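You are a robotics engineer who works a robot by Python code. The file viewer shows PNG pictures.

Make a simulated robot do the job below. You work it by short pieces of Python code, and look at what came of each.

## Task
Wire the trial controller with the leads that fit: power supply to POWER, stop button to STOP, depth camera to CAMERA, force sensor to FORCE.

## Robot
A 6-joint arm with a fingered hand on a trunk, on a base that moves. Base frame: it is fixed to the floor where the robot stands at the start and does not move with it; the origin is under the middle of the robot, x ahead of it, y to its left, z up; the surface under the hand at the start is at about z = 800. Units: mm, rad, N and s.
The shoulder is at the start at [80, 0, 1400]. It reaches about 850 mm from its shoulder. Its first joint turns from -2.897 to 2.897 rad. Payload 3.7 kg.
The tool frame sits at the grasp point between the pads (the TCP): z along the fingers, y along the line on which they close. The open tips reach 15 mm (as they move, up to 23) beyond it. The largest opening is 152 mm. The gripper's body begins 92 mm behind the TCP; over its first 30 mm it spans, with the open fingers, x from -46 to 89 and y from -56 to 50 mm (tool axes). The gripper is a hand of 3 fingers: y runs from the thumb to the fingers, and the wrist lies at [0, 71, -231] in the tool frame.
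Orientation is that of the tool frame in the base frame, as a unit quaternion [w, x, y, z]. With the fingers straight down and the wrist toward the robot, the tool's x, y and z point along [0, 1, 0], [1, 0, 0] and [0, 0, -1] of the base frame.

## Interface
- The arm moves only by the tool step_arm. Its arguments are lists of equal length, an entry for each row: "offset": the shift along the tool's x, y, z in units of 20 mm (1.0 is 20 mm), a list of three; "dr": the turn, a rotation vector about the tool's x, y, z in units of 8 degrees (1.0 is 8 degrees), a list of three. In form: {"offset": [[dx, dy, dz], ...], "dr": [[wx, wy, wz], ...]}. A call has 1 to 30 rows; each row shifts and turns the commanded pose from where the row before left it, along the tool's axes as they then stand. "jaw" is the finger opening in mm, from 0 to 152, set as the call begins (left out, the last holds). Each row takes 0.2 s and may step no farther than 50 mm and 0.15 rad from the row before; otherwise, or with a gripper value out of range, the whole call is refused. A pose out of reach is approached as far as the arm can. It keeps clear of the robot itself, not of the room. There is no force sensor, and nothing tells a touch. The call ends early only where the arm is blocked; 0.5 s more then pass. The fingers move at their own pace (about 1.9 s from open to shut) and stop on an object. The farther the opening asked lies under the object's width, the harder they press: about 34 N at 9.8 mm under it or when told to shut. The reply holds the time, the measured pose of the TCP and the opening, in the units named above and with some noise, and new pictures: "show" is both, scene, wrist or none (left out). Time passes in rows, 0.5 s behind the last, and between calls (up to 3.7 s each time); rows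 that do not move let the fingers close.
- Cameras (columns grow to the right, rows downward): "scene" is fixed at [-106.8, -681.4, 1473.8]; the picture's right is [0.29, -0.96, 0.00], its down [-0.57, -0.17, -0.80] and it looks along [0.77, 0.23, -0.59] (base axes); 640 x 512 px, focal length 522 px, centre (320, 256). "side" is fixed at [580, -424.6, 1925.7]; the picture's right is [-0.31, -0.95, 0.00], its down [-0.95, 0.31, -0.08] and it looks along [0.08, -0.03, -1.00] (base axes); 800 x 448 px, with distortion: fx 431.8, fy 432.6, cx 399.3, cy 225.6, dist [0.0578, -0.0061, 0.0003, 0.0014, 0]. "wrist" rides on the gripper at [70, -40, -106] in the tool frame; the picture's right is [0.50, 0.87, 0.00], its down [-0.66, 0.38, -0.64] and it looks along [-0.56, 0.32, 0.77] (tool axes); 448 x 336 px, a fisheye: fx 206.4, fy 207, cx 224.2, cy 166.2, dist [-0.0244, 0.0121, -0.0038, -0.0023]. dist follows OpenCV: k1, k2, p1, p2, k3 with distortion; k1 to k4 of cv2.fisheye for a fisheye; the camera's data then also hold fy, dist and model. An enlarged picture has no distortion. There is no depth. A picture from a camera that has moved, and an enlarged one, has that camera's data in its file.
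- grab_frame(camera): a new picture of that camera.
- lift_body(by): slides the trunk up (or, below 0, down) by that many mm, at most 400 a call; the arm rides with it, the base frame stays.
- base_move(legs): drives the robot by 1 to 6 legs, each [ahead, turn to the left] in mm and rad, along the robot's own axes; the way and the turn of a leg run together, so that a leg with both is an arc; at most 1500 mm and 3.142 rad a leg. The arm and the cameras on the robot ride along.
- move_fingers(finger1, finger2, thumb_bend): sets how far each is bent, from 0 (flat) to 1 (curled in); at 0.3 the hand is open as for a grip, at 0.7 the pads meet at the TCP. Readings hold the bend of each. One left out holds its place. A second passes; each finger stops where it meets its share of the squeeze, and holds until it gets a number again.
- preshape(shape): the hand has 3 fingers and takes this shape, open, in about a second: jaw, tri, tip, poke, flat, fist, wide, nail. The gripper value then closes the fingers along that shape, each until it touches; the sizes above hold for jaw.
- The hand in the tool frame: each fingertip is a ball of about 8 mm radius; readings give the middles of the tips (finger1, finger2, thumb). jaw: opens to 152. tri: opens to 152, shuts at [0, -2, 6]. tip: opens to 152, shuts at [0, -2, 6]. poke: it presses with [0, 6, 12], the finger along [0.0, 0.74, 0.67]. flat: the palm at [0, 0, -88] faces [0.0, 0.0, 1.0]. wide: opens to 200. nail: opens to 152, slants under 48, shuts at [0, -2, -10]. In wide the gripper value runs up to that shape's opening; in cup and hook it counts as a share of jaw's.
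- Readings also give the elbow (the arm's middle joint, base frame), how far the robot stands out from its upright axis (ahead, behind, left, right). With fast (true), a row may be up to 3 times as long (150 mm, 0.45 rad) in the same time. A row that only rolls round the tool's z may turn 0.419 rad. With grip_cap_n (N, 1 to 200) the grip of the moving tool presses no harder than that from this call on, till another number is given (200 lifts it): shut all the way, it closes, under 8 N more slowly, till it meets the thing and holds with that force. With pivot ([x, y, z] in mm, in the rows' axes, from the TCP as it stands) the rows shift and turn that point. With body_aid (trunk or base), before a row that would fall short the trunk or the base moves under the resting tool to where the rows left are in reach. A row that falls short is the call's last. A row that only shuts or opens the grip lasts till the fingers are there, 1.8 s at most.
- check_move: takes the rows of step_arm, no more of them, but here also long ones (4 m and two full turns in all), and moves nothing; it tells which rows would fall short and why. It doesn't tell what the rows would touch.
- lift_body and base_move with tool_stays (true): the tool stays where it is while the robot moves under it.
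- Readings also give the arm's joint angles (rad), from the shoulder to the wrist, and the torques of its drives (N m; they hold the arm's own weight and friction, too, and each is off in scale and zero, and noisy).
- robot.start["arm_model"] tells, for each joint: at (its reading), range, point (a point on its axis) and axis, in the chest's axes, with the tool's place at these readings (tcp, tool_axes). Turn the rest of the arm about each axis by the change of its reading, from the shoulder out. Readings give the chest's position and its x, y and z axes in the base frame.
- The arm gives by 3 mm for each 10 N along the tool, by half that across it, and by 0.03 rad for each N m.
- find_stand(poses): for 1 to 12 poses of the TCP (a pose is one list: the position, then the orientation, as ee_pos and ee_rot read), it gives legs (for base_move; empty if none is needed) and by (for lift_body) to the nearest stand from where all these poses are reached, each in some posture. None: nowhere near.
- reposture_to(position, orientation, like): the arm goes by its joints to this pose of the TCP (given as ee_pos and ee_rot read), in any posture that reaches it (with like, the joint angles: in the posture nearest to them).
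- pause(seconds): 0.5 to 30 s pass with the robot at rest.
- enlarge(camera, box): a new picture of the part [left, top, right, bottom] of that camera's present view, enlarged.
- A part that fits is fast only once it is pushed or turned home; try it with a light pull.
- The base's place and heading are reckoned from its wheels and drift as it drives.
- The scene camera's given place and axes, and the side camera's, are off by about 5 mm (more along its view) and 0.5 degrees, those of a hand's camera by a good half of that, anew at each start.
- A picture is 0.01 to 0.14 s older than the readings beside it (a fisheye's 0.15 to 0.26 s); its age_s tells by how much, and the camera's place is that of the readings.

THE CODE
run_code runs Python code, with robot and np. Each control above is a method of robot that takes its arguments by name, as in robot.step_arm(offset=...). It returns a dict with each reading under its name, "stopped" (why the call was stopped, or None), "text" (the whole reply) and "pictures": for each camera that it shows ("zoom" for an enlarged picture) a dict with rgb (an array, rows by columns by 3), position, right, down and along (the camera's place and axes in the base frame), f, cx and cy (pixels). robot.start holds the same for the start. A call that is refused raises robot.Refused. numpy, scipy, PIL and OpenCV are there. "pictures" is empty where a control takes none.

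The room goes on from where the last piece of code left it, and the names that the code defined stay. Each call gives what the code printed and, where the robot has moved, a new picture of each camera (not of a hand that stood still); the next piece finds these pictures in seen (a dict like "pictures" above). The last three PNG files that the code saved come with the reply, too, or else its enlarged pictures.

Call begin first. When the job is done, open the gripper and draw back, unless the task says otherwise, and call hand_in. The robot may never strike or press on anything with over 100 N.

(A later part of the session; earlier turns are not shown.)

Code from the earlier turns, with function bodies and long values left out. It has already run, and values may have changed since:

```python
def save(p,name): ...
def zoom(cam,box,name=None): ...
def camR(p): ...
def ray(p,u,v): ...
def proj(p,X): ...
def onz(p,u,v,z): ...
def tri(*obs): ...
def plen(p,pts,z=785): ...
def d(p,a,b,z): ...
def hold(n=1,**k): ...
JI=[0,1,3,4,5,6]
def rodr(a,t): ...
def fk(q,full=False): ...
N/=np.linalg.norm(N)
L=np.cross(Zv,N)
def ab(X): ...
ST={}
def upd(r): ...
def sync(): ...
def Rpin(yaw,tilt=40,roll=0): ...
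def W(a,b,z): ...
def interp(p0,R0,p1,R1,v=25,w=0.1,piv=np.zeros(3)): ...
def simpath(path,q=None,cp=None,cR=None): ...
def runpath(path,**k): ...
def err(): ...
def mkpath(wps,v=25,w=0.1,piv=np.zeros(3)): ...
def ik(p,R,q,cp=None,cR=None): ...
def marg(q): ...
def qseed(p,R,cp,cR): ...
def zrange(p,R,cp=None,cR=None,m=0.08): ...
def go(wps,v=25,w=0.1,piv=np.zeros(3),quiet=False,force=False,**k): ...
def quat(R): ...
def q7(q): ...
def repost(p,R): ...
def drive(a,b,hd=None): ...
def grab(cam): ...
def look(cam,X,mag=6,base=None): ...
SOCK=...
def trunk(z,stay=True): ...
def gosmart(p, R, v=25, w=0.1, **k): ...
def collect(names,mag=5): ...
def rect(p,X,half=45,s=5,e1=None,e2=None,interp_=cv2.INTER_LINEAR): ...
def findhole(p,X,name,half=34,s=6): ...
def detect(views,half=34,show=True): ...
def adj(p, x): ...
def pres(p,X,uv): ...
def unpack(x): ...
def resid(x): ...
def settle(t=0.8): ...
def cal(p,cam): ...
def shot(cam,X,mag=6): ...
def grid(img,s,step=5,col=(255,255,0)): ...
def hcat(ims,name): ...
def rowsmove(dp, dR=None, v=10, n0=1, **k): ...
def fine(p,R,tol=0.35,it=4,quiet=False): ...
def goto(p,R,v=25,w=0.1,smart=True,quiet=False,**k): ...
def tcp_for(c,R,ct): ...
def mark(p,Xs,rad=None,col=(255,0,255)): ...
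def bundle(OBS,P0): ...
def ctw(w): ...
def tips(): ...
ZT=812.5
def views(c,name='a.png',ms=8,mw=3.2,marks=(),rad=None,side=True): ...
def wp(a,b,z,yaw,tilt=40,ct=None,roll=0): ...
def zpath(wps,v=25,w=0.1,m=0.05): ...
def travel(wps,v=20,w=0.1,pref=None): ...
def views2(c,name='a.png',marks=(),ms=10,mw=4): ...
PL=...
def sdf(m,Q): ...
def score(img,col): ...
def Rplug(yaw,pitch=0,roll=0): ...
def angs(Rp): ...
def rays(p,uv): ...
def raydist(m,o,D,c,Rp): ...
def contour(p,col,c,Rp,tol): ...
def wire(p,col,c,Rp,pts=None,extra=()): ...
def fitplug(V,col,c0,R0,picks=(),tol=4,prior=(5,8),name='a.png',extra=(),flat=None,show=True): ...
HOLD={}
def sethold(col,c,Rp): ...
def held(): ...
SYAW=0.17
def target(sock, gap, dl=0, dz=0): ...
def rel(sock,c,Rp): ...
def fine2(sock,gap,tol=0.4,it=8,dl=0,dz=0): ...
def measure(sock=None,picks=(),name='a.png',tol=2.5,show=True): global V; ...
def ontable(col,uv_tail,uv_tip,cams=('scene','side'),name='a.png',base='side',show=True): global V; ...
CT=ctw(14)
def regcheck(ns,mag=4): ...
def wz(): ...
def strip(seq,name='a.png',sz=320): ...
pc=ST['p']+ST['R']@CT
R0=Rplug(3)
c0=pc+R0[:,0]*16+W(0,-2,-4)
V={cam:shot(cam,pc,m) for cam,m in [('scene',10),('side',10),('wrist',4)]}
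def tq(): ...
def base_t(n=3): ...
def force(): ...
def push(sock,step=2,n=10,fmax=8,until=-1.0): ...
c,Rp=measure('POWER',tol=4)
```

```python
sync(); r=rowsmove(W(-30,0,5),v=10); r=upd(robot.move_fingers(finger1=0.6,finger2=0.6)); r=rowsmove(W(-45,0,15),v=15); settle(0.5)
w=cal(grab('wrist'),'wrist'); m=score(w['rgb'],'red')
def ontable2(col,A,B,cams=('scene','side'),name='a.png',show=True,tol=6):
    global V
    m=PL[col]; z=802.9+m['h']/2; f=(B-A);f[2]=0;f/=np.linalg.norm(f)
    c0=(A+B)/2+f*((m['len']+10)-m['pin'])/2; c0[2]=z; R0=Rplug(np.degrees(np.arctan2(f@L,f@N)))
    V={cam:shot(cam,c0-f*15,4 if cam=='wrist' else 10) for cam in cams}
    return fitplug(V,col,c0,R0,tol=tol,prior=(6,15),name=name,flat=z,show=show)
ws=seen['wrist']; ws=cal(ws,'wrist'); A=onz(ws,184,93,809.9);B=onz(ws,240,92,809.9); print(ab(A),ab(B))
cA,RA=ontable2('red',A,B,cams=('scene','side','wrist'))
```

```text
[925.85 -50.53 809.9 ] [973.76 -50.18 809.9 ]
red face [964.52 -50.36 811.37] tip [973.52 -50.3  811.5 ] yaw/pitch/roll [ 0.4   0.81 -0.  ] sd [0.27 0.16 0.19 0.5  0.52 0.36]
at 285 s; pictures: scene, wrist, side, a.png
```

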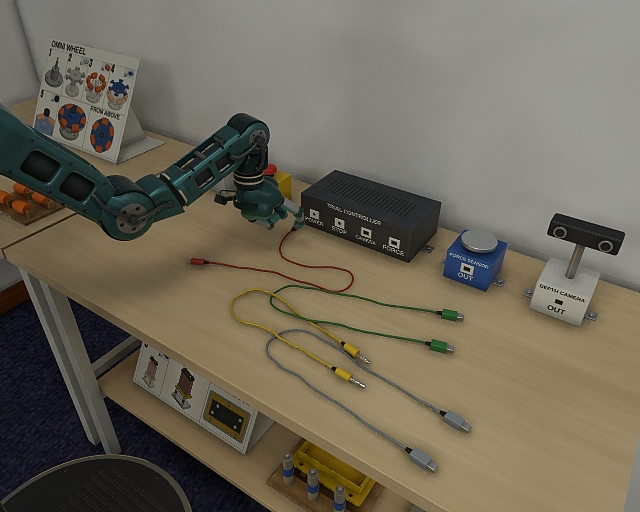

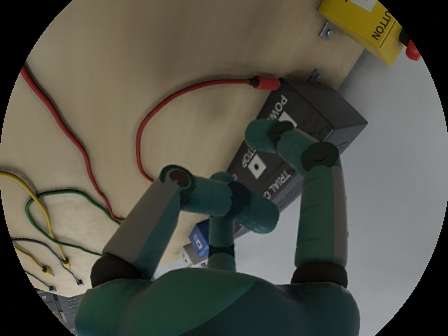

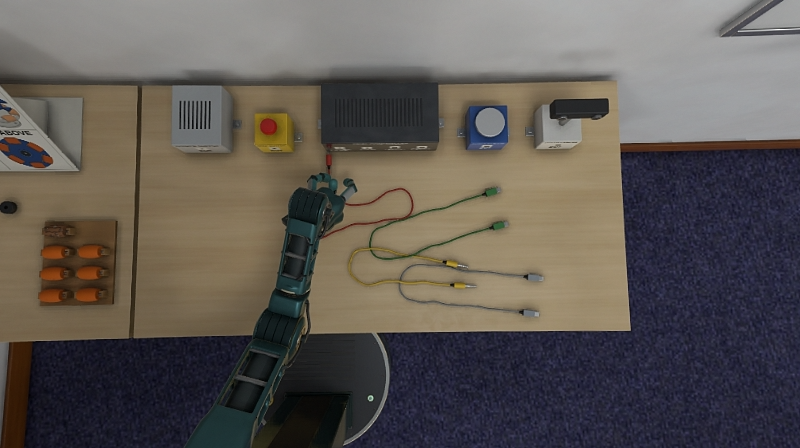

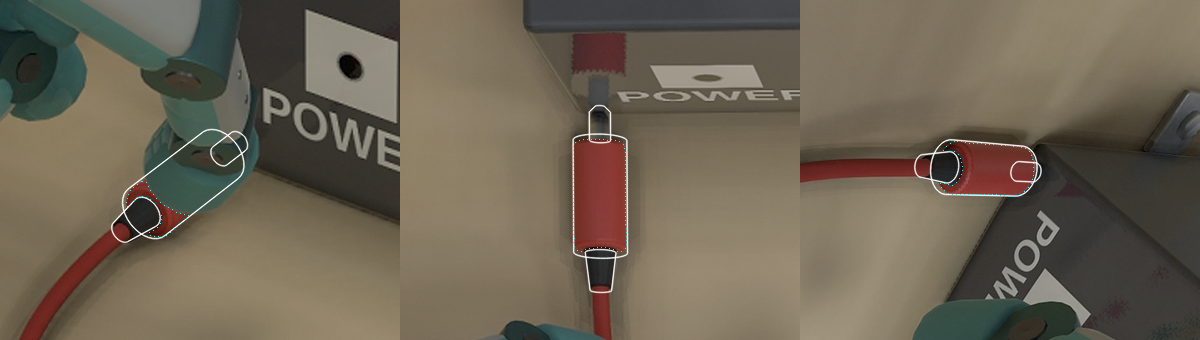

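```python
PL['red'].update(len=28.,w=13.8,h=13.8,pin=9.5)
cA,RA=fitplug(V,'red',cA-RA[:,0],RA,tol=3,flat=810.2,show=False)
Rg=Rpin(0.5,40); G=cA-16*RA[:,0]; G[2]=ZT
r=upd(robot.move_fingers(finger1=0.61,finger2=0.61))
travel([wp(915,-50,845,0.5),wp(*ab(G)[:2],835,0.5)],v=12,pref=1280); settle(0.5)
sync(); go([wp(*ab(G)[:2],816,0.5)],v=6); settle(0.5); fine(tcp_for(G+W(0,0,2),Rg,CT),Rg,tol=0.8)
base_t(); 
r=upd(robot.move_fingers(finger1=0.635,finger2=0.635)); print(r['fingertips'][:2],force())
for i in range(8):
    rowsmove(W(0,0,-1),n0=2,grip_cap_n=200); F=force(); print(ab(ST['p']+ST['R']@CT),F,ST['r']['fingertips'][:2])
    if F[2]<-2.5: break
V=views2(G,marks=tips()[:2])
```

```text
red face [963.57 -50.18 811.79] tip [973.07 -50.04 812.05] yaw/pitch/roll [ 0.82  1.57 -0.01] sd [0.1  0.1  0.16 0.5  0.52 0.32]
trunk 1338.7 None err [ 0.22 -0.03 -0.1 ] [-0.05 -0.11 -0.11]
at [936.39 -51.08 830.9 ] err [ 2.69 -0.55 -0.94] [ 0.24 -0.02  0.09] q [ 0.23  0.78  0.67  0.   -1.44 -0.25] chest z 1340.5
at [933.11 -50.97 814.4 ] err [-0.6  -0.44  1.56] [-0.18 -0.16  0.1 ] q [ 0.23  0.78  0.58 -0.   -1.36 -0.24] chest z 1340.5
fine 3 [ 1.06  0.29 -1.04] [0.27 0.09 0.2 ] q [ 0.23  0.82  0.49  0.   -1.31 -0.25]
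[[19.0, 10.7, 5.6], [-19.3, 10.7, 6.7]] [-1.24  0.22  1.54]
[948.55 -50.11 813.44] [-0.44  0.13  0.94] [[19.0, 10.7, 5.6], [-19.3, 10.7, 6.7]]
[947.28 -50.41 811.94] [0.14 0.53 0.28] [[19.0, 10.7, 5.6], [-19.3, 10.7, 6.7]]
[948.62 -49.67 811.94] [ 0.17  0.04 -0.5 ] [[19.0, 10.7, 5.6], [-19.6, 11.3, 7.5]]
[948.74 -49.71 811.66] [ 2.45 -1.13 -5.55] [[19.0, 10.7, 5.6], [-18.7, 11.0, 6.5]]
at 301 s; pictures: scene, wrist, side, a.png
```

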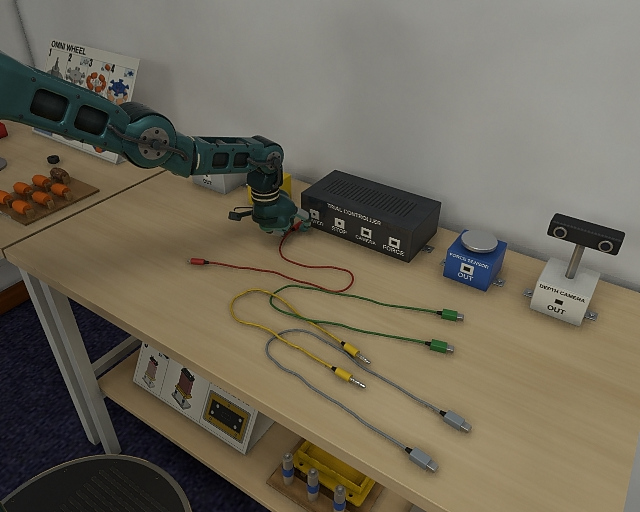

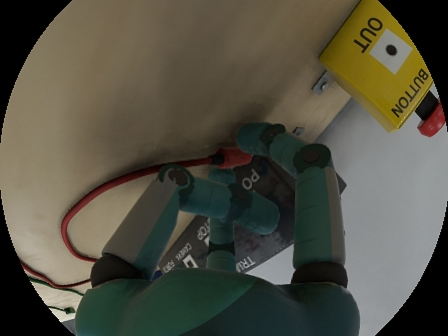

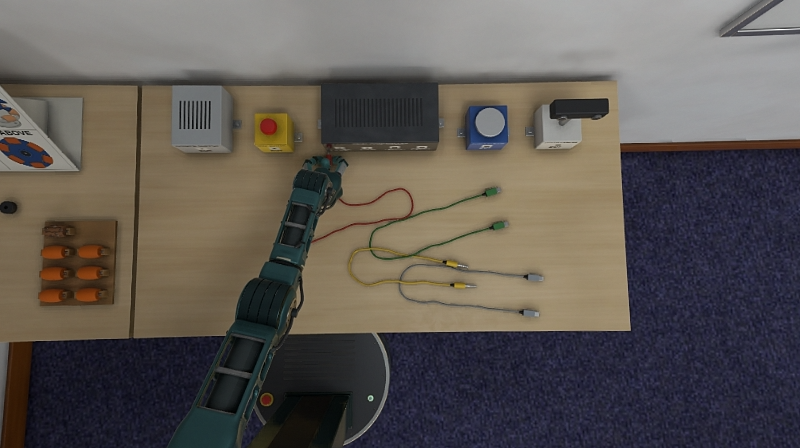

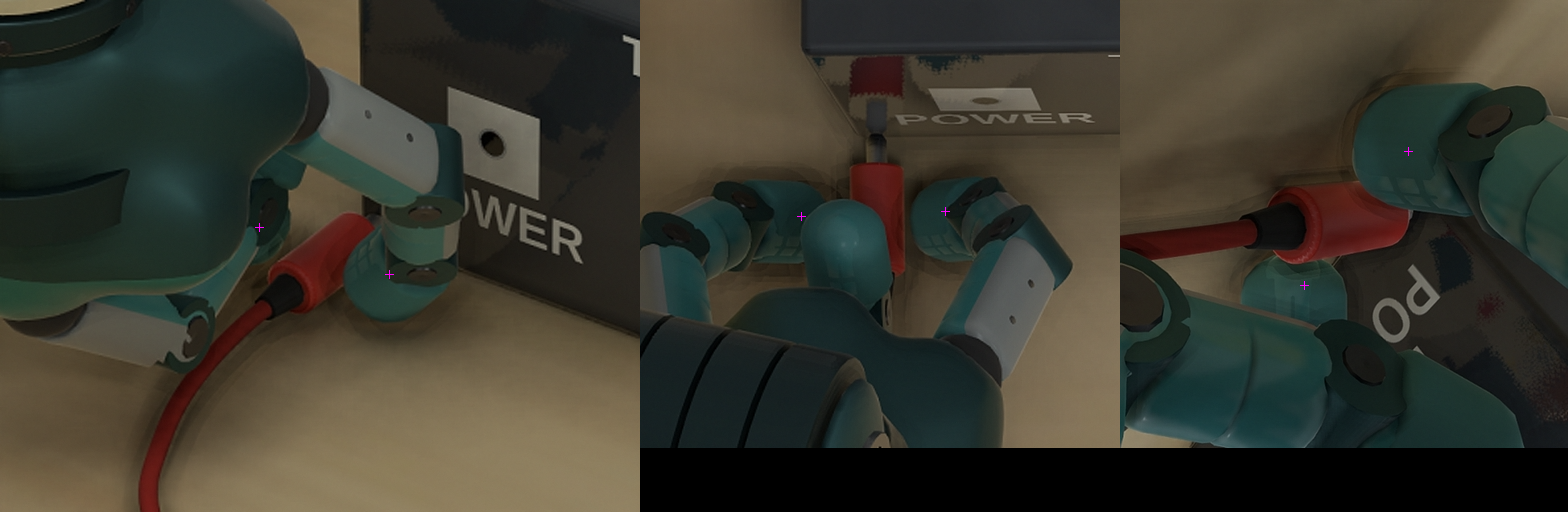

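```python
def inhand(tag,show=False,c0=None,R0=None,tol=3):
    global V
    if c0 is None: c0,R0=held()
    V={cam:shot(cam,c0-R0[:,0]*10,m) for cam,m in [('scene',10),('side',10),('wrist',4)]}
    c,Rp=fitplug(V,HOLD['col'],c0,R0,tol=tol,prior=(3,6),show=show)
    ft=np.array(ST['r']['fingertips'][:2]); mid=ST['p']+ST['R']@ft.mean(0); q=Rp.T@(mid-c)
    print('  >',tag,'t',ST['r']['clock'],'tips in plug frame',q,'sep',round(ft[0,0]-ft[1,0],1),'tipz',ft[:,2])
    HOLD.update(c=ST['R'].T@(c-ST['p']),R=ST['R'].T@Rp); return c,Rp
r=upd(robot.move_fingers(finger1=0.705,finger2=0.705)); settle(0.5); print(force())
HOLD['col']='red'; inhand('hard on table',c0=cA,R0=RA)
rowsmove(W(-6,0,12),v=5); rowsmove(W(-25,0,0),v=10,n0=2); inhand('hard lifted')
r=upd(robot.move_fingers(finger1=0.68,finger2=0.68)); settle(0.5); inhand('0.68')
settle(10); inhand('0.68 +10s',show=True);
```

```text
[  3.39   4.13 -10.61]
red face [963.84 -51.32 809.8 ] tip [973.33 -51.06 809.93] yaw/pitch/roll [ 1.57  0.79 -0.02] sd [0.12 0.14 0.22 0.58 0.63 0.46]
  > hard on table t 303.1 tips in plug frame [-16.34  -1.59   0.83] sep 25.0 tipz [ 8.4 11.3]
red face [930.33 -45.8  815.3 ] tip [939.82 -45.55 815.62] yaw/pitch/roll [1.47 1.9  0.66] sd [0.12 0.13 0.27 0.59 0.75 0.42]
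  > hard lifted t 305.6 tips in plug frame [-17.66  -1.65   2.94] sep 24.9 tipz [ 9.1 12.7]
red face [929.81 -43.42 809.76] tip [939.24 -42.34 809.84] yaw/pitch/roll [6.53 0.51 0.55] sd [0.12 0.14 0.38 0.62 0.98 0.46]
  > 0.68 t 306.9 tips in plug frame [-21.97  -3.92  11.59] sep 21.5 tipz [5.4 5.8]
red face [929.77 -43.39 809.66] tip [939.21 -42.3  809.7 ] yaw/pitch/roll [6.61 0.25 0.55] sd [0.12 0.14 0.38 0.59 0.99 0.46]
  > 0.68 +10s t 316.9 tips in plug frame [-21.99  -3.92  11.58] sep 21.5 tipz [5.4 5.8]
at 317 s; pictures: scene, wrist, side, a.png
```

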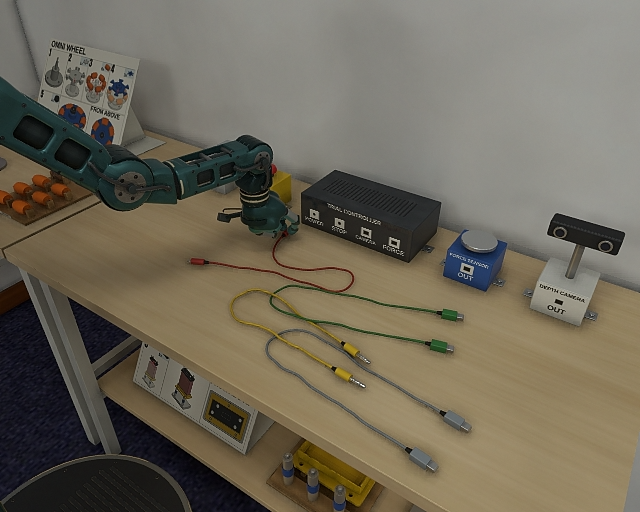

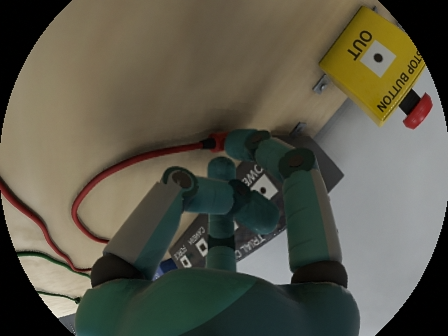

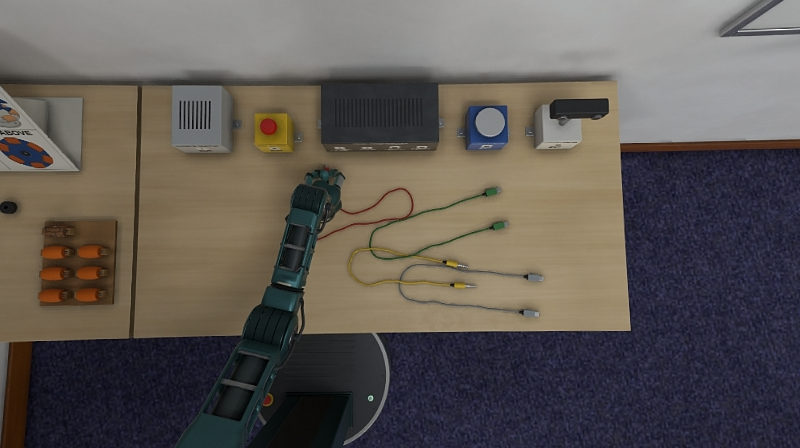

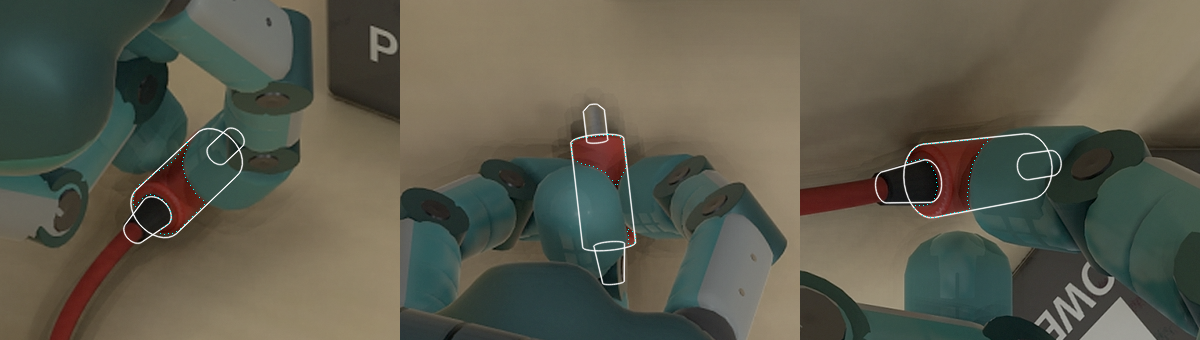

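```python
def grasp(col,c,Rp,back=16,num=0.685,dz=0.0,pre=0.635,op=0.6,hover=True,yaw=None,tilt=40):
    global CT
    m=PL[col]; CT=ctw(m['w']); yaw=angs(Rp)[0] if yaw is None else yaw; Rg=Rpin(yaw,tilt); G=c-back*Rp[:,0]; G[2]=ZT+dz
    upd(robot.move_fingers(finger1=op,finger2=op))
    if hover: travel([wp(*ab(G)[:2],845,yaw,tilt)],v=20); settle(0.5)
    travel([wp(*ab(G)[:2],G[2]+6,yaw,tilt)],v=8); settle(0.5); fine(tcp_for(G+W(0,0,3),Rg,CT),Rg,tol=0.8,it=3)
    upd(robot.move_fingers(finger1=pre,finger2=pre)); base_t(2)
    for i in range(8):
        z=(ST['p']+ST['R']@CT)[2]
        if z<G[2]+0.5 or force()[2]<-2.5: break
        rowsmove(W(0,0,-min(1.5,z-G[2])),n0=3)
    print('before pinch',ab(ST['p']+ST['R']@CT-G),force(),ST['r']['fingertips'][:2])
    upd(robot.move_fingers(finger1=num,finger2=num)); settle(0.5); print('pinched',force(),ST['r']['fingertips'][:2],ST['r']['bend'])
    HOLD['col']=col; return inhand('on table',c0=c,R0=Rp)
c,Rp=held()
grasp('red',c,Rp,num=0.685,dz=0.5,hover=False)
rowsmove(W(0,0,10),v=4,n0=2); inhand('lifted')
settle(10); inhand('+10s',show=True);
```

```text
at [900.99 -47.33 814.2 ] err [ 0.86 -0.5  -1.68] [-0.16  0.01 -0.17] q [ 0.26  0.62  0.9  -0.   -1.52 -0.38] chest z 1341.4
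fine 2 [-0.06  1.41  0.62] [ 0.16 -0.34  0.36] q [ 0.26  0.61  0.91  0.   -1.52 -0.39]
before pinch [-0.47 -0.94 -1.59] [ 0.49  0.16 -1.1 ] [[19.0, 10.6, 5.5], [-18.3, 10.7, 6.3]]
pinched [ 0.48 -1.13 -2.98] [[12.2, 6.9, 6.7], [-15.1, 9.4, 8.7]] [0.67, 0.64, 1.0]
red face [929.77 -43.39 809.66] tip [939.21 -42.3  809.7 ] yaw/pitch/roll [6.61 0.25 0.55] sd [3.   3.   3.   1.28 5.89 6.  ]
  > on table t 330.0 tips in plug frame [-18.82  -1.02  -0.16] sep 27.3 tipz [6.7 8.7]
red face [929.78 -45.43 818.06] tip [939.21 -44.34 818.08] yaw/pitch/roll [6.54 0.07 0.56] sd [3.   3.   3.   1.28 5.89 6.  ]
  > lifted t 331.2 tips in plug frame [-20.42  -0.89  -0.98] sep 23.0 tipz [6.3 8.3]
red face [929.77 -45.42 818.23] tip [939.21 -44.33 818.26] yaw/pitch/roll [6.55 0.2  0.65] sd [3.   3.   3.   1.28 5.89 6.  ]
  > +10s t 341.2 tips in plug frame [-20.42  -0.89  -0.98] sep 23.0 tipz [6.3 8.3]
at 341 s; pictures: scene, wrist, side, a.png
```

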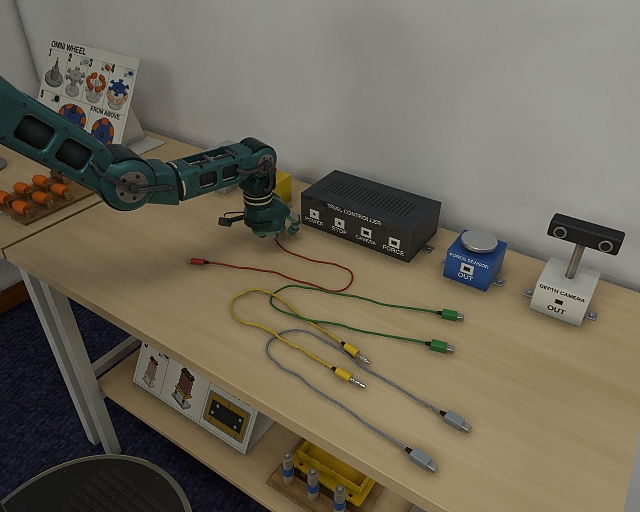

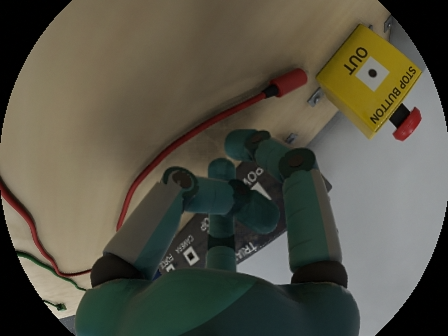

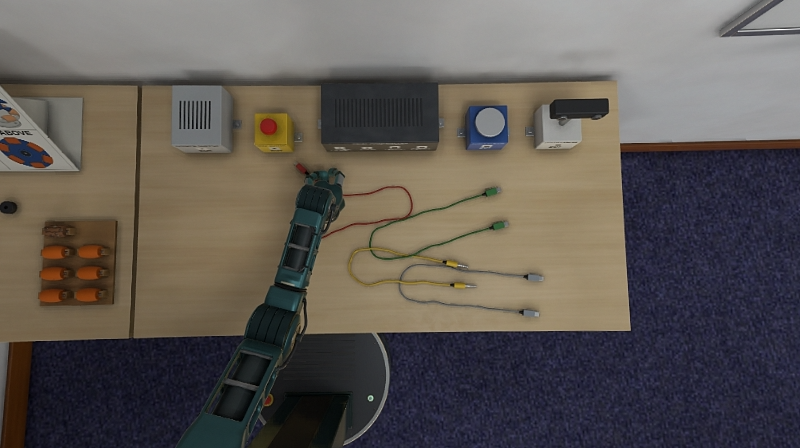

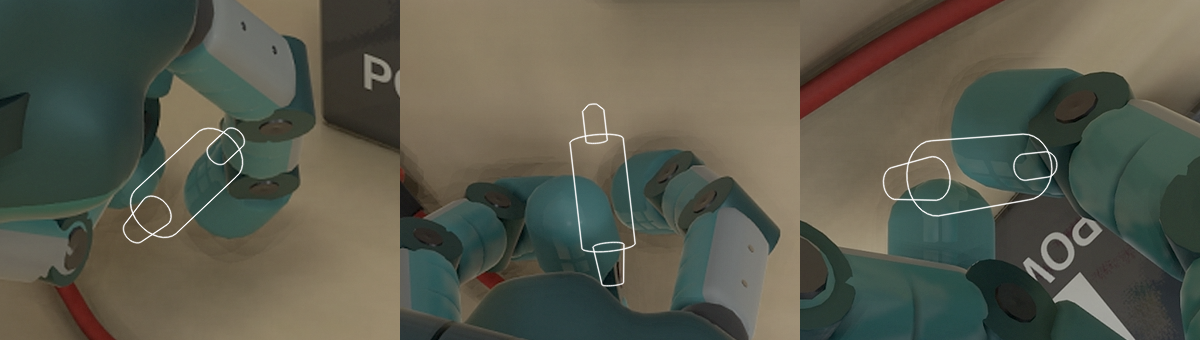

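```python
sync(); rowsmove(W(-25,-25,35),v=12); settle(0.5)
ws=cal(seen['wrist'],'wrist'); A=onz(ws,264,95,809.9);B=onz(ws,309,74,809.9); print(ab(A),ab(B))
cA,RA=ontable2('red',A,B,cams=('side','wrist'),show=False)
grasp('red',cA,RA,num=0.69,dz=1.8)
rowsmove(W(0,0,10),v=4,n0=2); inhand('lifted')
settle(10); inhand('+10s',show=True);
```

```text
[909.72   2.56 809.9 ] [943.16  37.16 809.9 ]
red face [937.52  31.65 809.25] tip [943.87  38.72 809.37] yaw/pitch/roll [48.05  0.7  -0.01] sd [0.13 0.1  0.14 0.49 0.5  0.39]
trunk 1322.1 None err [-0.88  0.14 -0.8 ] [0. 0. 0.]
at [918.41  10.78 842.7 ] err [0.82 1.32 0.82] [0.04 0.21 0.09] q [ 0.24  0.83  0.68  0.   -1.51 -1.08] chest z 1322.1
trunk 1300.9 None err [ 0.02 -0.73  0.6 ] [0. 0. 0.]
at [918.24   9.99 815.8 ] err [ 0.65  0.53 -1.38] [-0.01  0.26 -0.08] q [ 0.24  0.83  0.66  0.   -1.49 -1.08] chest z 1300.9
fine 2 [-1.02  0.52  0.42] [0.07 0.19 0.53] q [ 0.24  0.84  0.63  0.   -1.47 -1.09]
before pinch [ 1.63 -0.1  -0.4 ] [ 0.4   0.68 -1.14] [[19.4, 10.8, 7.4], [-17.6, 11.4, 6.5]]
pinched [-0.45 -0.98 -4.41] [[11.5, 7.1, 8.0], [-10.6, 7.9, 8.4]] [0.67, 0.67, 1.0]
red face [937.39  30.78 809.78] tip [943.4   38.13 810.12] yaw/pitch/roll [50.74  2.04 -0.07] sd [0.18 0.2  0.34 0.73 0.99 0.93]
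  > on table t 358.4 tips in plug frame [-17.49   0.97   1.69] sep 22.1 tipz [8.  8.4]
red face [936.53  30.51 818.31] tip [943.03  37.44 818.16] yaw/pitch/roll [46.86 -0.9  -0.06] sd [0.19 0.22 0.3  0.75 0.96 0.95]
  > lifted t 359.6 tips in plug frame [-17.34  -0.61   1.24] sep 22.1 tipz [8.  8.4]
red face [936.63  30.35 818.18] tip [943.23  37.17 817.84] yaw/pitch/roll [45.92 -2.08  0.03] sd [0.2  0.22 0.27 0.69 0.87 0.97]
  > +10s t 369.9 tips in plug frame [-17.09  -0.69   1.13] sep 22.1 tipz [8.  8.4]
at 370 s; pictures: scene, wrist, side, a.png
```

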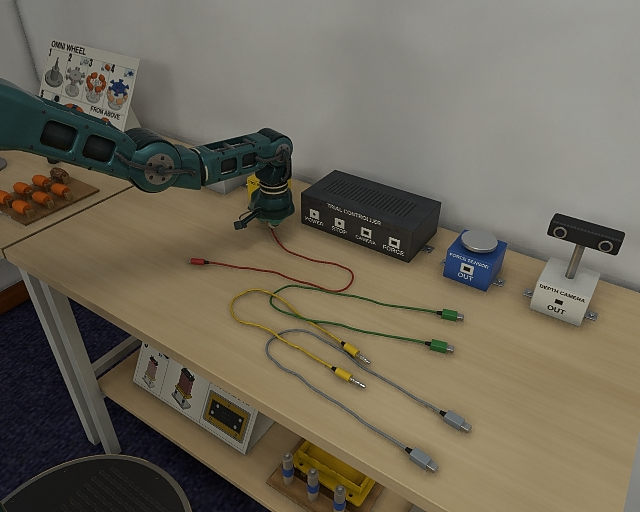

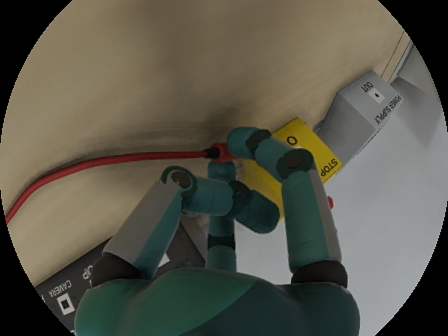

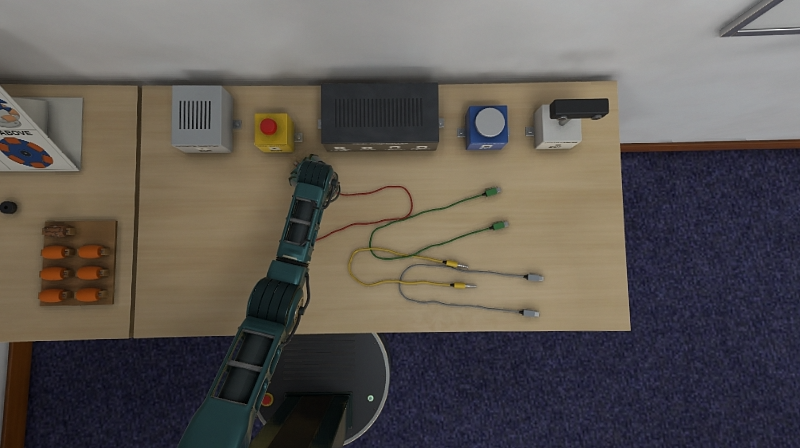

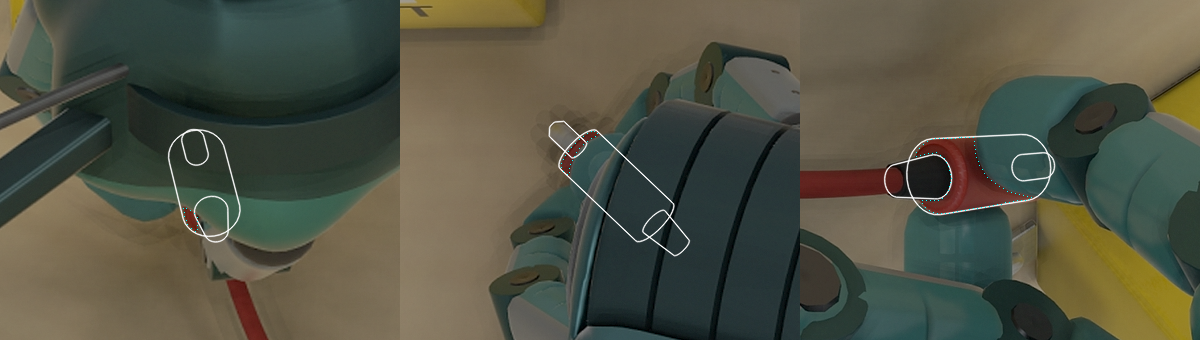

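```python
def approach(sock,gap,show=True,far=14):
    c,Rp=inhand('pre',tol=3)
    sync(); go([target(sock,gap+2)],v=5,quiet=True); settle(0.5); fine2(sock,gap,it=4,tol=0.5); settle(0.5)
    c,Rp=inhand('aligned',show=show); print('REL',*rel(sock,c,Rp)); return c,Rp
sync(); go([wp(905,10,846,40)],v=12,piv=CT,quiet=True)
travel([wp(905,-40,846,10),wp(928,-83,846,0)],v=14,pref=1300); settle(0.5)
approach('POWER',13.5);
```

```text
at [914.31 -85.91 843.8 ] err [ 0.14 -2.91  0.92] [0.23 0.13 0.07] q [ 0.3   0.68  1.06  0.   -1.74 -0.31] chest z 1300.9
red face [941.14 -84.01 840.82] tip [950.64 -84.22 840.95] yaw/pitch/roll [-1.28  0.73  0.01] sd [0.14 0.16 0.2  0.57 0.57 0.49]
  > pre t 374.3 tips in plug frame [-16.51  -2.31   1.11] sep 23.5 tipz [8.  8.7]
fine2 3 [-13.19  -0.53  -1.1 ] [-3.69 -0.57 -1.11] [-0.23 -0.05  0.13]
red face [959.94 -84.67 843.78] tip [969.43 -84.48 843.89] yaw/pitch/roll [1.13 0.67 0.12] sd [0.12 0.14 0.19 0.57 0.56 0.47]
  > aligned t 380.7 tips in plug frame [-17.92  -0.07   0.6 ] sep 21.9 tipz [8. 7.]
REL [-12.31  -1.62   0.32] [-2.81 -1.47  0.43] [0.96 0.67 0.12]
at 381 s; pictures: scene, wrist, side, a.png
```

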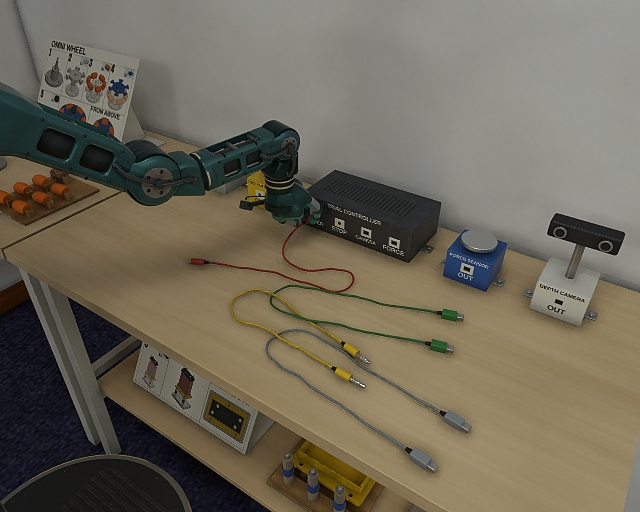

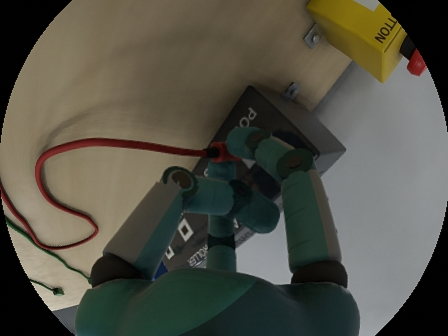

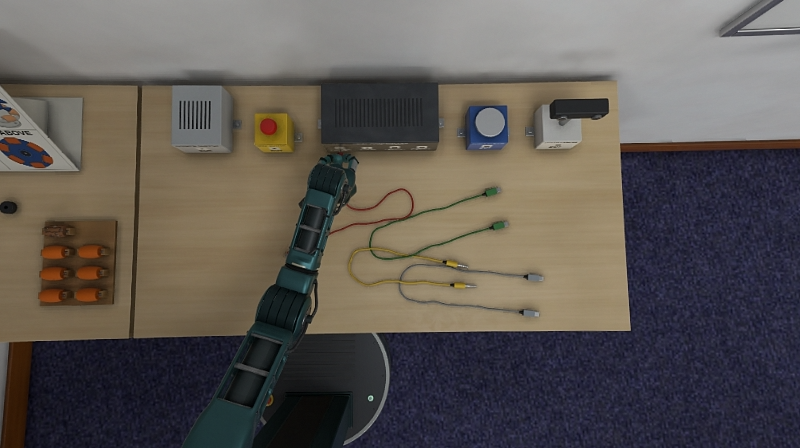

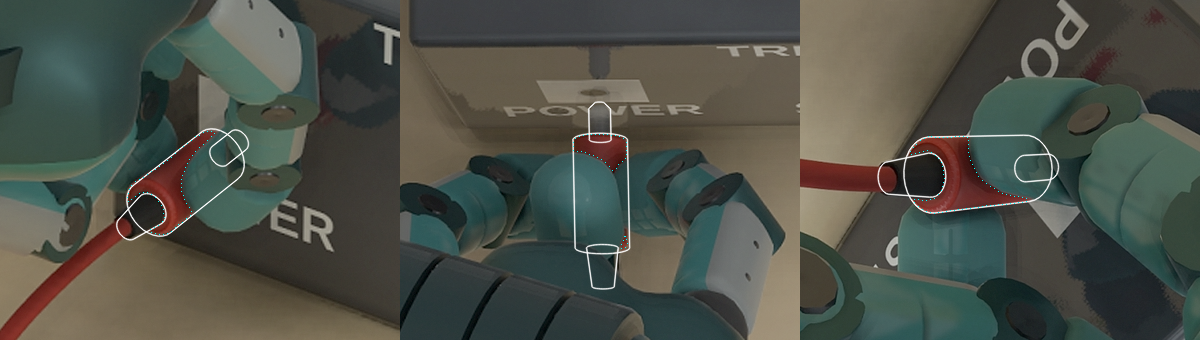

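```python
import io,contextlib
def qhand(show=False,tol=3):
    with contextlib.redirect_stdout(io.StringIO()): c,Rp=inhand('',show=show,tol=tol)
    n=sum(len(contour(V[k],HOLD['col'],c,Rp,1.0)) for k in V); return c,Rp,n
def servo(sock,n=10,step=2.0,gate=0.7,fmax=8,stop_gap=0.3):
    c,Rp,k=qhand(); Rs=Rplug(SYAW); ST.setdefault('t0',tq())
    for i in range(n):
        f,t,an=rel(sock,c,Rp)
        if t[0]<1.0:   # the pin is not yet in
            e=-t[1:]; adv=step if (np.abs(e).max()<gate or t[0]<-2.5) else 0; adv=min(adv,step if np.abs(e).max()<gate else max(0,-2-t[0])); d=np.r_[adv,0.8*e]
        else:
            hp=(f-Rs.T@Rp[:,0]*16)[1:]; d=np.r_[step,-0.4*hp]
        rowsmove(Rs@d,n0=2); c,Rp,k=qhand(); f,t,an=rel(sock,c,Rp); F=force(); ft=np.array(ST['r']['fingertips'][:2])
        q=Rp.T@(ST['p']+ST['R']@ft.mean(0)-c)
        print(i,'d',d,'face',f,'tip',t,'ang',an[:2] if PL[HOLD['col']]['kind']=='cyl' else an,'F',F,'grip',q,'n',k)
        if k<40: print('LOST'); break
        if F[0]>fmax or f[0]>-stop_gap: break
    hcat([wire(V[k],HOLD['col'],c,Rp,None,[SOCK[sock]]) for k in V],'a.png')
ST['t0']=tq()
servo('POWER',n=6)
```

```text
0 d [ 0.83  1.22 -0.4 ] face [-11.97  -0.09  -0.02] tip [-2.47  0.1   0.07] ang [1.15 0.52] F [0.2  0.54 0.02] grip [-17.28   0.74   1.09] n 409
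1 d [ 2.   -0.08 -0.05] face [-9.77 -0.01  0.07] tip [-0.27  0.17  0.14] ang [1.1  0.46] F [ 0.68  0.24 -0.58] grip [-18.56   1.07   1.3 ] n 407
2 d [ 2.   -0.13 -0.11] face [-8.43 -0.    0.05] tip [1.07 0.15 0.33] ang [0.94 1.7 ] F [ 0.38  0.16 -0.63] grip [-16.65  -0.3    1.69] n 408
3 d [2.   0.11 0.17] face [-7.4   0.07 -0.1 ] tip [2.1  0.11 0.15] ang [0.21 1.51] F [2.   0.42 0.31] grip [-16.58   0.58   1.55] n 410
4 d [ 2.   -0.01  0.21] face [-6.81 -0.06  0.26] tip [ 2.69 -0.07  0.27] ang [-0.05  0.05] F [2.94 0.55 0.64] grip [-16.73  -0.     2.44] n 405
5 d [ 2.    0.02 -0.1 ] face [-5.88 -0.08  0.08] tip [3.62 0.03 0.13] ang [0.67 0.3 ] F [3.82 0.32 1.44] grip [-15.88  -0.78   1.08] n 401
at 385 s; pictures: scene, wrist, side, a.png
```

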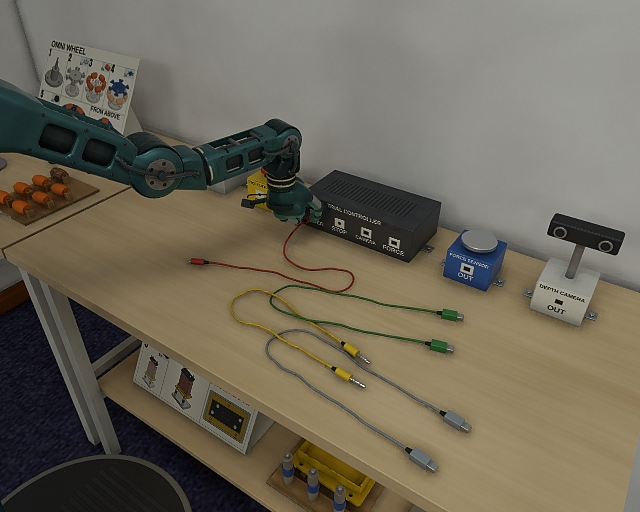

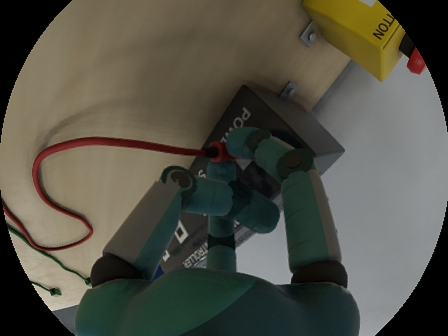

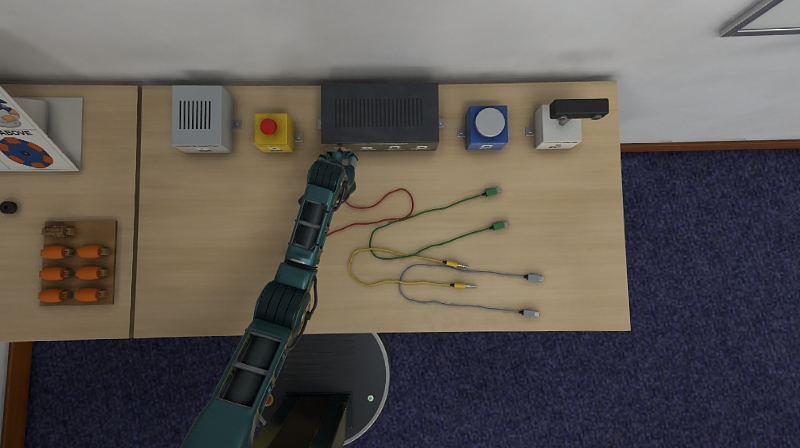

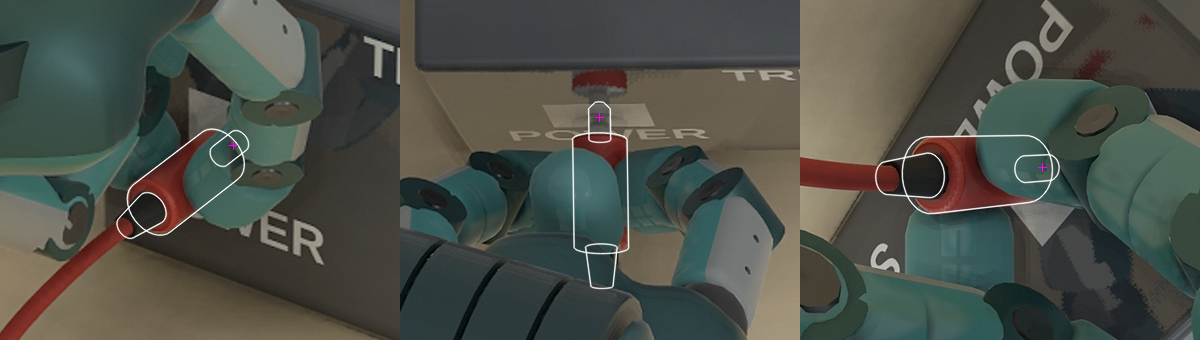

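```python
servo('POWER',n=7,fmax=14)
```

```text
0 d [2.   0.1  0.02] face [-5.13 -0.09  0.05] tip [4.37 0.02 0.03] ang [ 0.69 -0.12] F [5.85 0.09 0.04] grip [-17.07  -0.07   1.19] n 402
1 d [ 2.    0.11 -0.03] face [-5.37 -0.31 -0.63] tip [ 4.06 -0.43  0.52] ang [-0.7   6.95] F [ 2.   -0.23 -4.53] grip [-11.72   0.62   7.17] n 324
2 d [2.   0.05 1.03] face [-4.57  0.09 -1.25] tip [ 4.83 -0.06  0.09] ang [-0.92  8.1 ] F [ 3.03 -1.19 -5.17] grip [-11.31  -0.34   8.75] n 333
3 d [ 2.   -0.14  1.4 ] face [-4.82 -0.16 -1.06] tip [ 4.59 -0.34  0.28] ang [-1.08  8.07] F [ 2.67 -1.12 -3.38] grip [-9.54 -0.07  9.12] n 342
4 d [ 2.   -0.05  1.32] face [-5.1  -0.04 -0.87] tip [ 4.33 -0.14  0.29] ang [-0.62  7.06] F [ 1.01  0.2  -1.08] grip [-3.9   1.49  6.76] n 378
5 d [ 2.   -0.05  1.14] face [-4.72  0.17 -1.36] tip [ 4.72  0.04 -0.27] ang [-0.82  6.56] F [ 1.48 -1.05 -2.25] grip [-7.5  -0.98  9.6 ] n 367
6 d [ 2.   -0.16  1.27] face [-4.42  0.42 -1.4 ] tip [ 5.03  0.27 -0.4 ] ang [-0.87  6.04] F [ 2.05  0.89 -1.18] grip [-3.88  1.    9.78] n 388
at 391 s; pictures: scene, wrist, side, a.png
```

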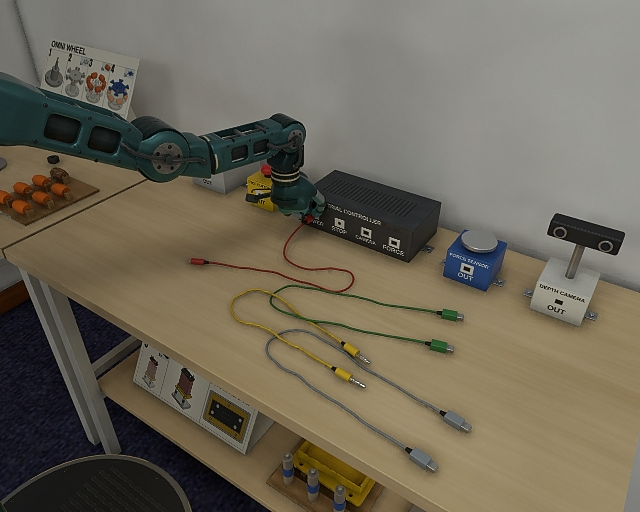

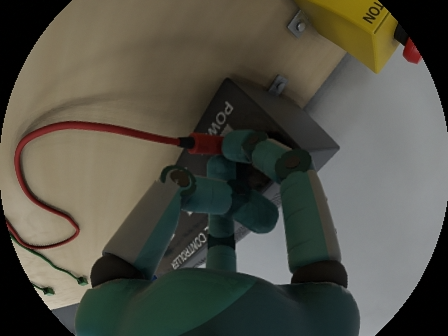

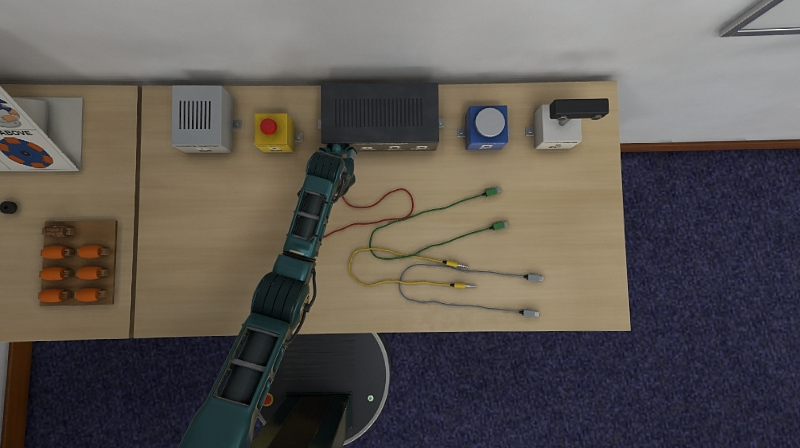

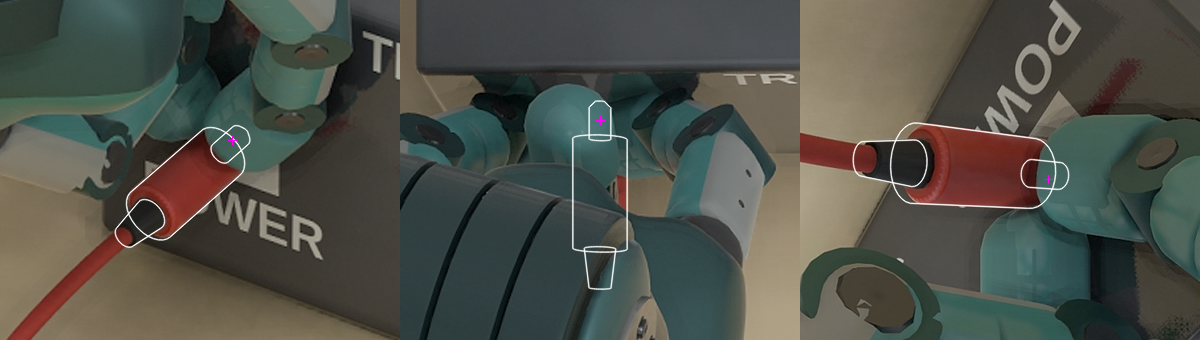

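```python
cS,RS=held()
def insock(sock,c0,R0,show=True,tol=3):
    global V
    V={cam:shot(cam,c0-R0[:,0]*10,m) for cam,m in [('scene',10),('side',10),('wrist',4)]}
    with contextlib.redirect_stdout(io.StringIO()): c,Rp=fitplug(V,HOLD['col'],c0,R0,tol=tol,prior=(3,6),show=show,extra=[SOCK[sock]])
    n=[len(contour(V[k],HOLD['col'],c,Rp,1.0)) for k in V]; print('in',sock,*rel(sock,c,Rp),'n',n); return c,Rp
rowsmove(W(-1.5,0,6),v=2,n0=1); print(force()); rowsmove(W(-8,0,8),v=4,n0=2); print(force(),ST['r']['fingertips'])
cS,RS=insock('POWER',cS,RS)
```

```text
[0.7  0.35 0.08]
[0.34 0.39 0.63] [[9.7, 4.5, 6.3], [-8.6, 5.1, 5.4], [-0.2, 28.9, -39.3]]
in POWER [-2.78  0.87 -0.74] [6.63 0.86 0.55] [-0.07  7.76  0.23] n [153, 45, 194]
at 394 s; pictures: scene, wrist, side, a.png
```

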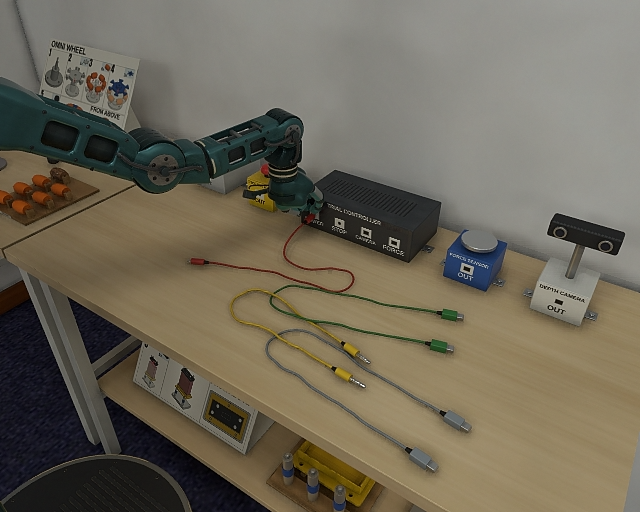

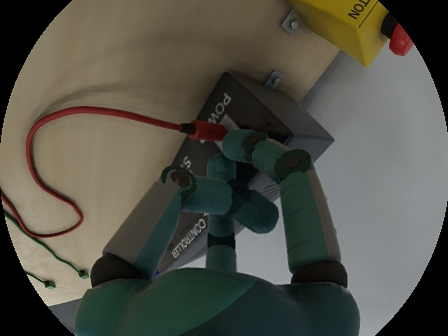

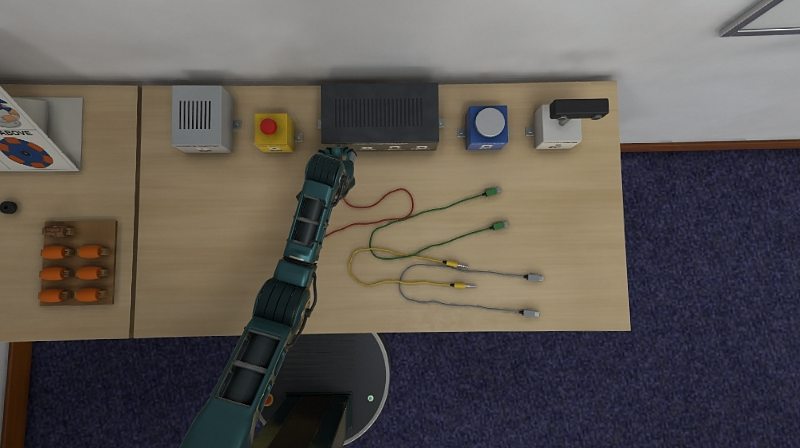

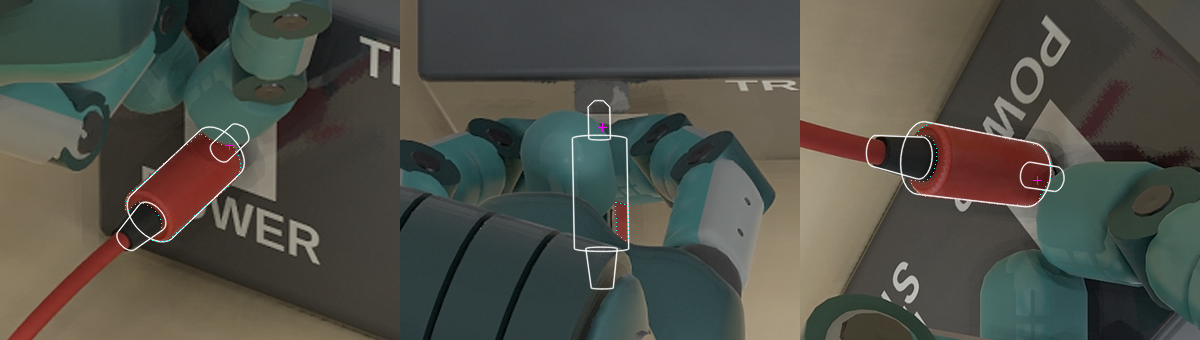

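```python
DEL=np.array([0,4,-1.2]); ZT=812.5+1.3
def behind(sock,c,Rp,d=8.5,num=0.685,op=0.6,up=22,first=True):
    global CT
    m=PL[HOLD['col']]; CT=ctw(6.5); Rg=Rpin(SYAW,40); G=c-Rp[:,0]*(m['len']+d); g=ab(G)
    sync()
    if first:
        go([wp(g[0],g[1],max(g[2]+up,(ST['p']+ST['R']@CT)[2]),SYAW)],v=8,quiet=True,piv=CT)
    upd(robot.move_fingers(finger1=op,finger2=op))
    go([wp(g[0]-1,g[1],g[2],SYAW)],v=6,quiet=True,piv=CT); settle(0.5); fine(tcp_for(G,Rg,CT),Rg,tol=0.7,it=3)
    base_t(2); upd(robot.move_fingers(finger1=num,finger2=num)); print(ST['r']['fingertips'][:2],force())
    return insock(sock,c,Rp)
cS,RS=behind('POWER',cS-RS[:,0]*1.0,RS)
```

```text
fine 2 [-1.03 -0.23 -0.09] [ 0.17 -0.32  0.02] q [ 0.3   0.7   0.99  0.01 -1.68 -0.3 ]
[[11.0, 5.7, 6.2], [-11.0, 6.0, 5.5]] [ 0.11  0.   -0.51]
in POWER [-4.6  -0.03  0.57] [ 4.76 -0.29  2.15] [-1.62  9.56  0.47] n [59, 158, 89]
at 403 s; pictures: scene, wrist, side, a.png
```

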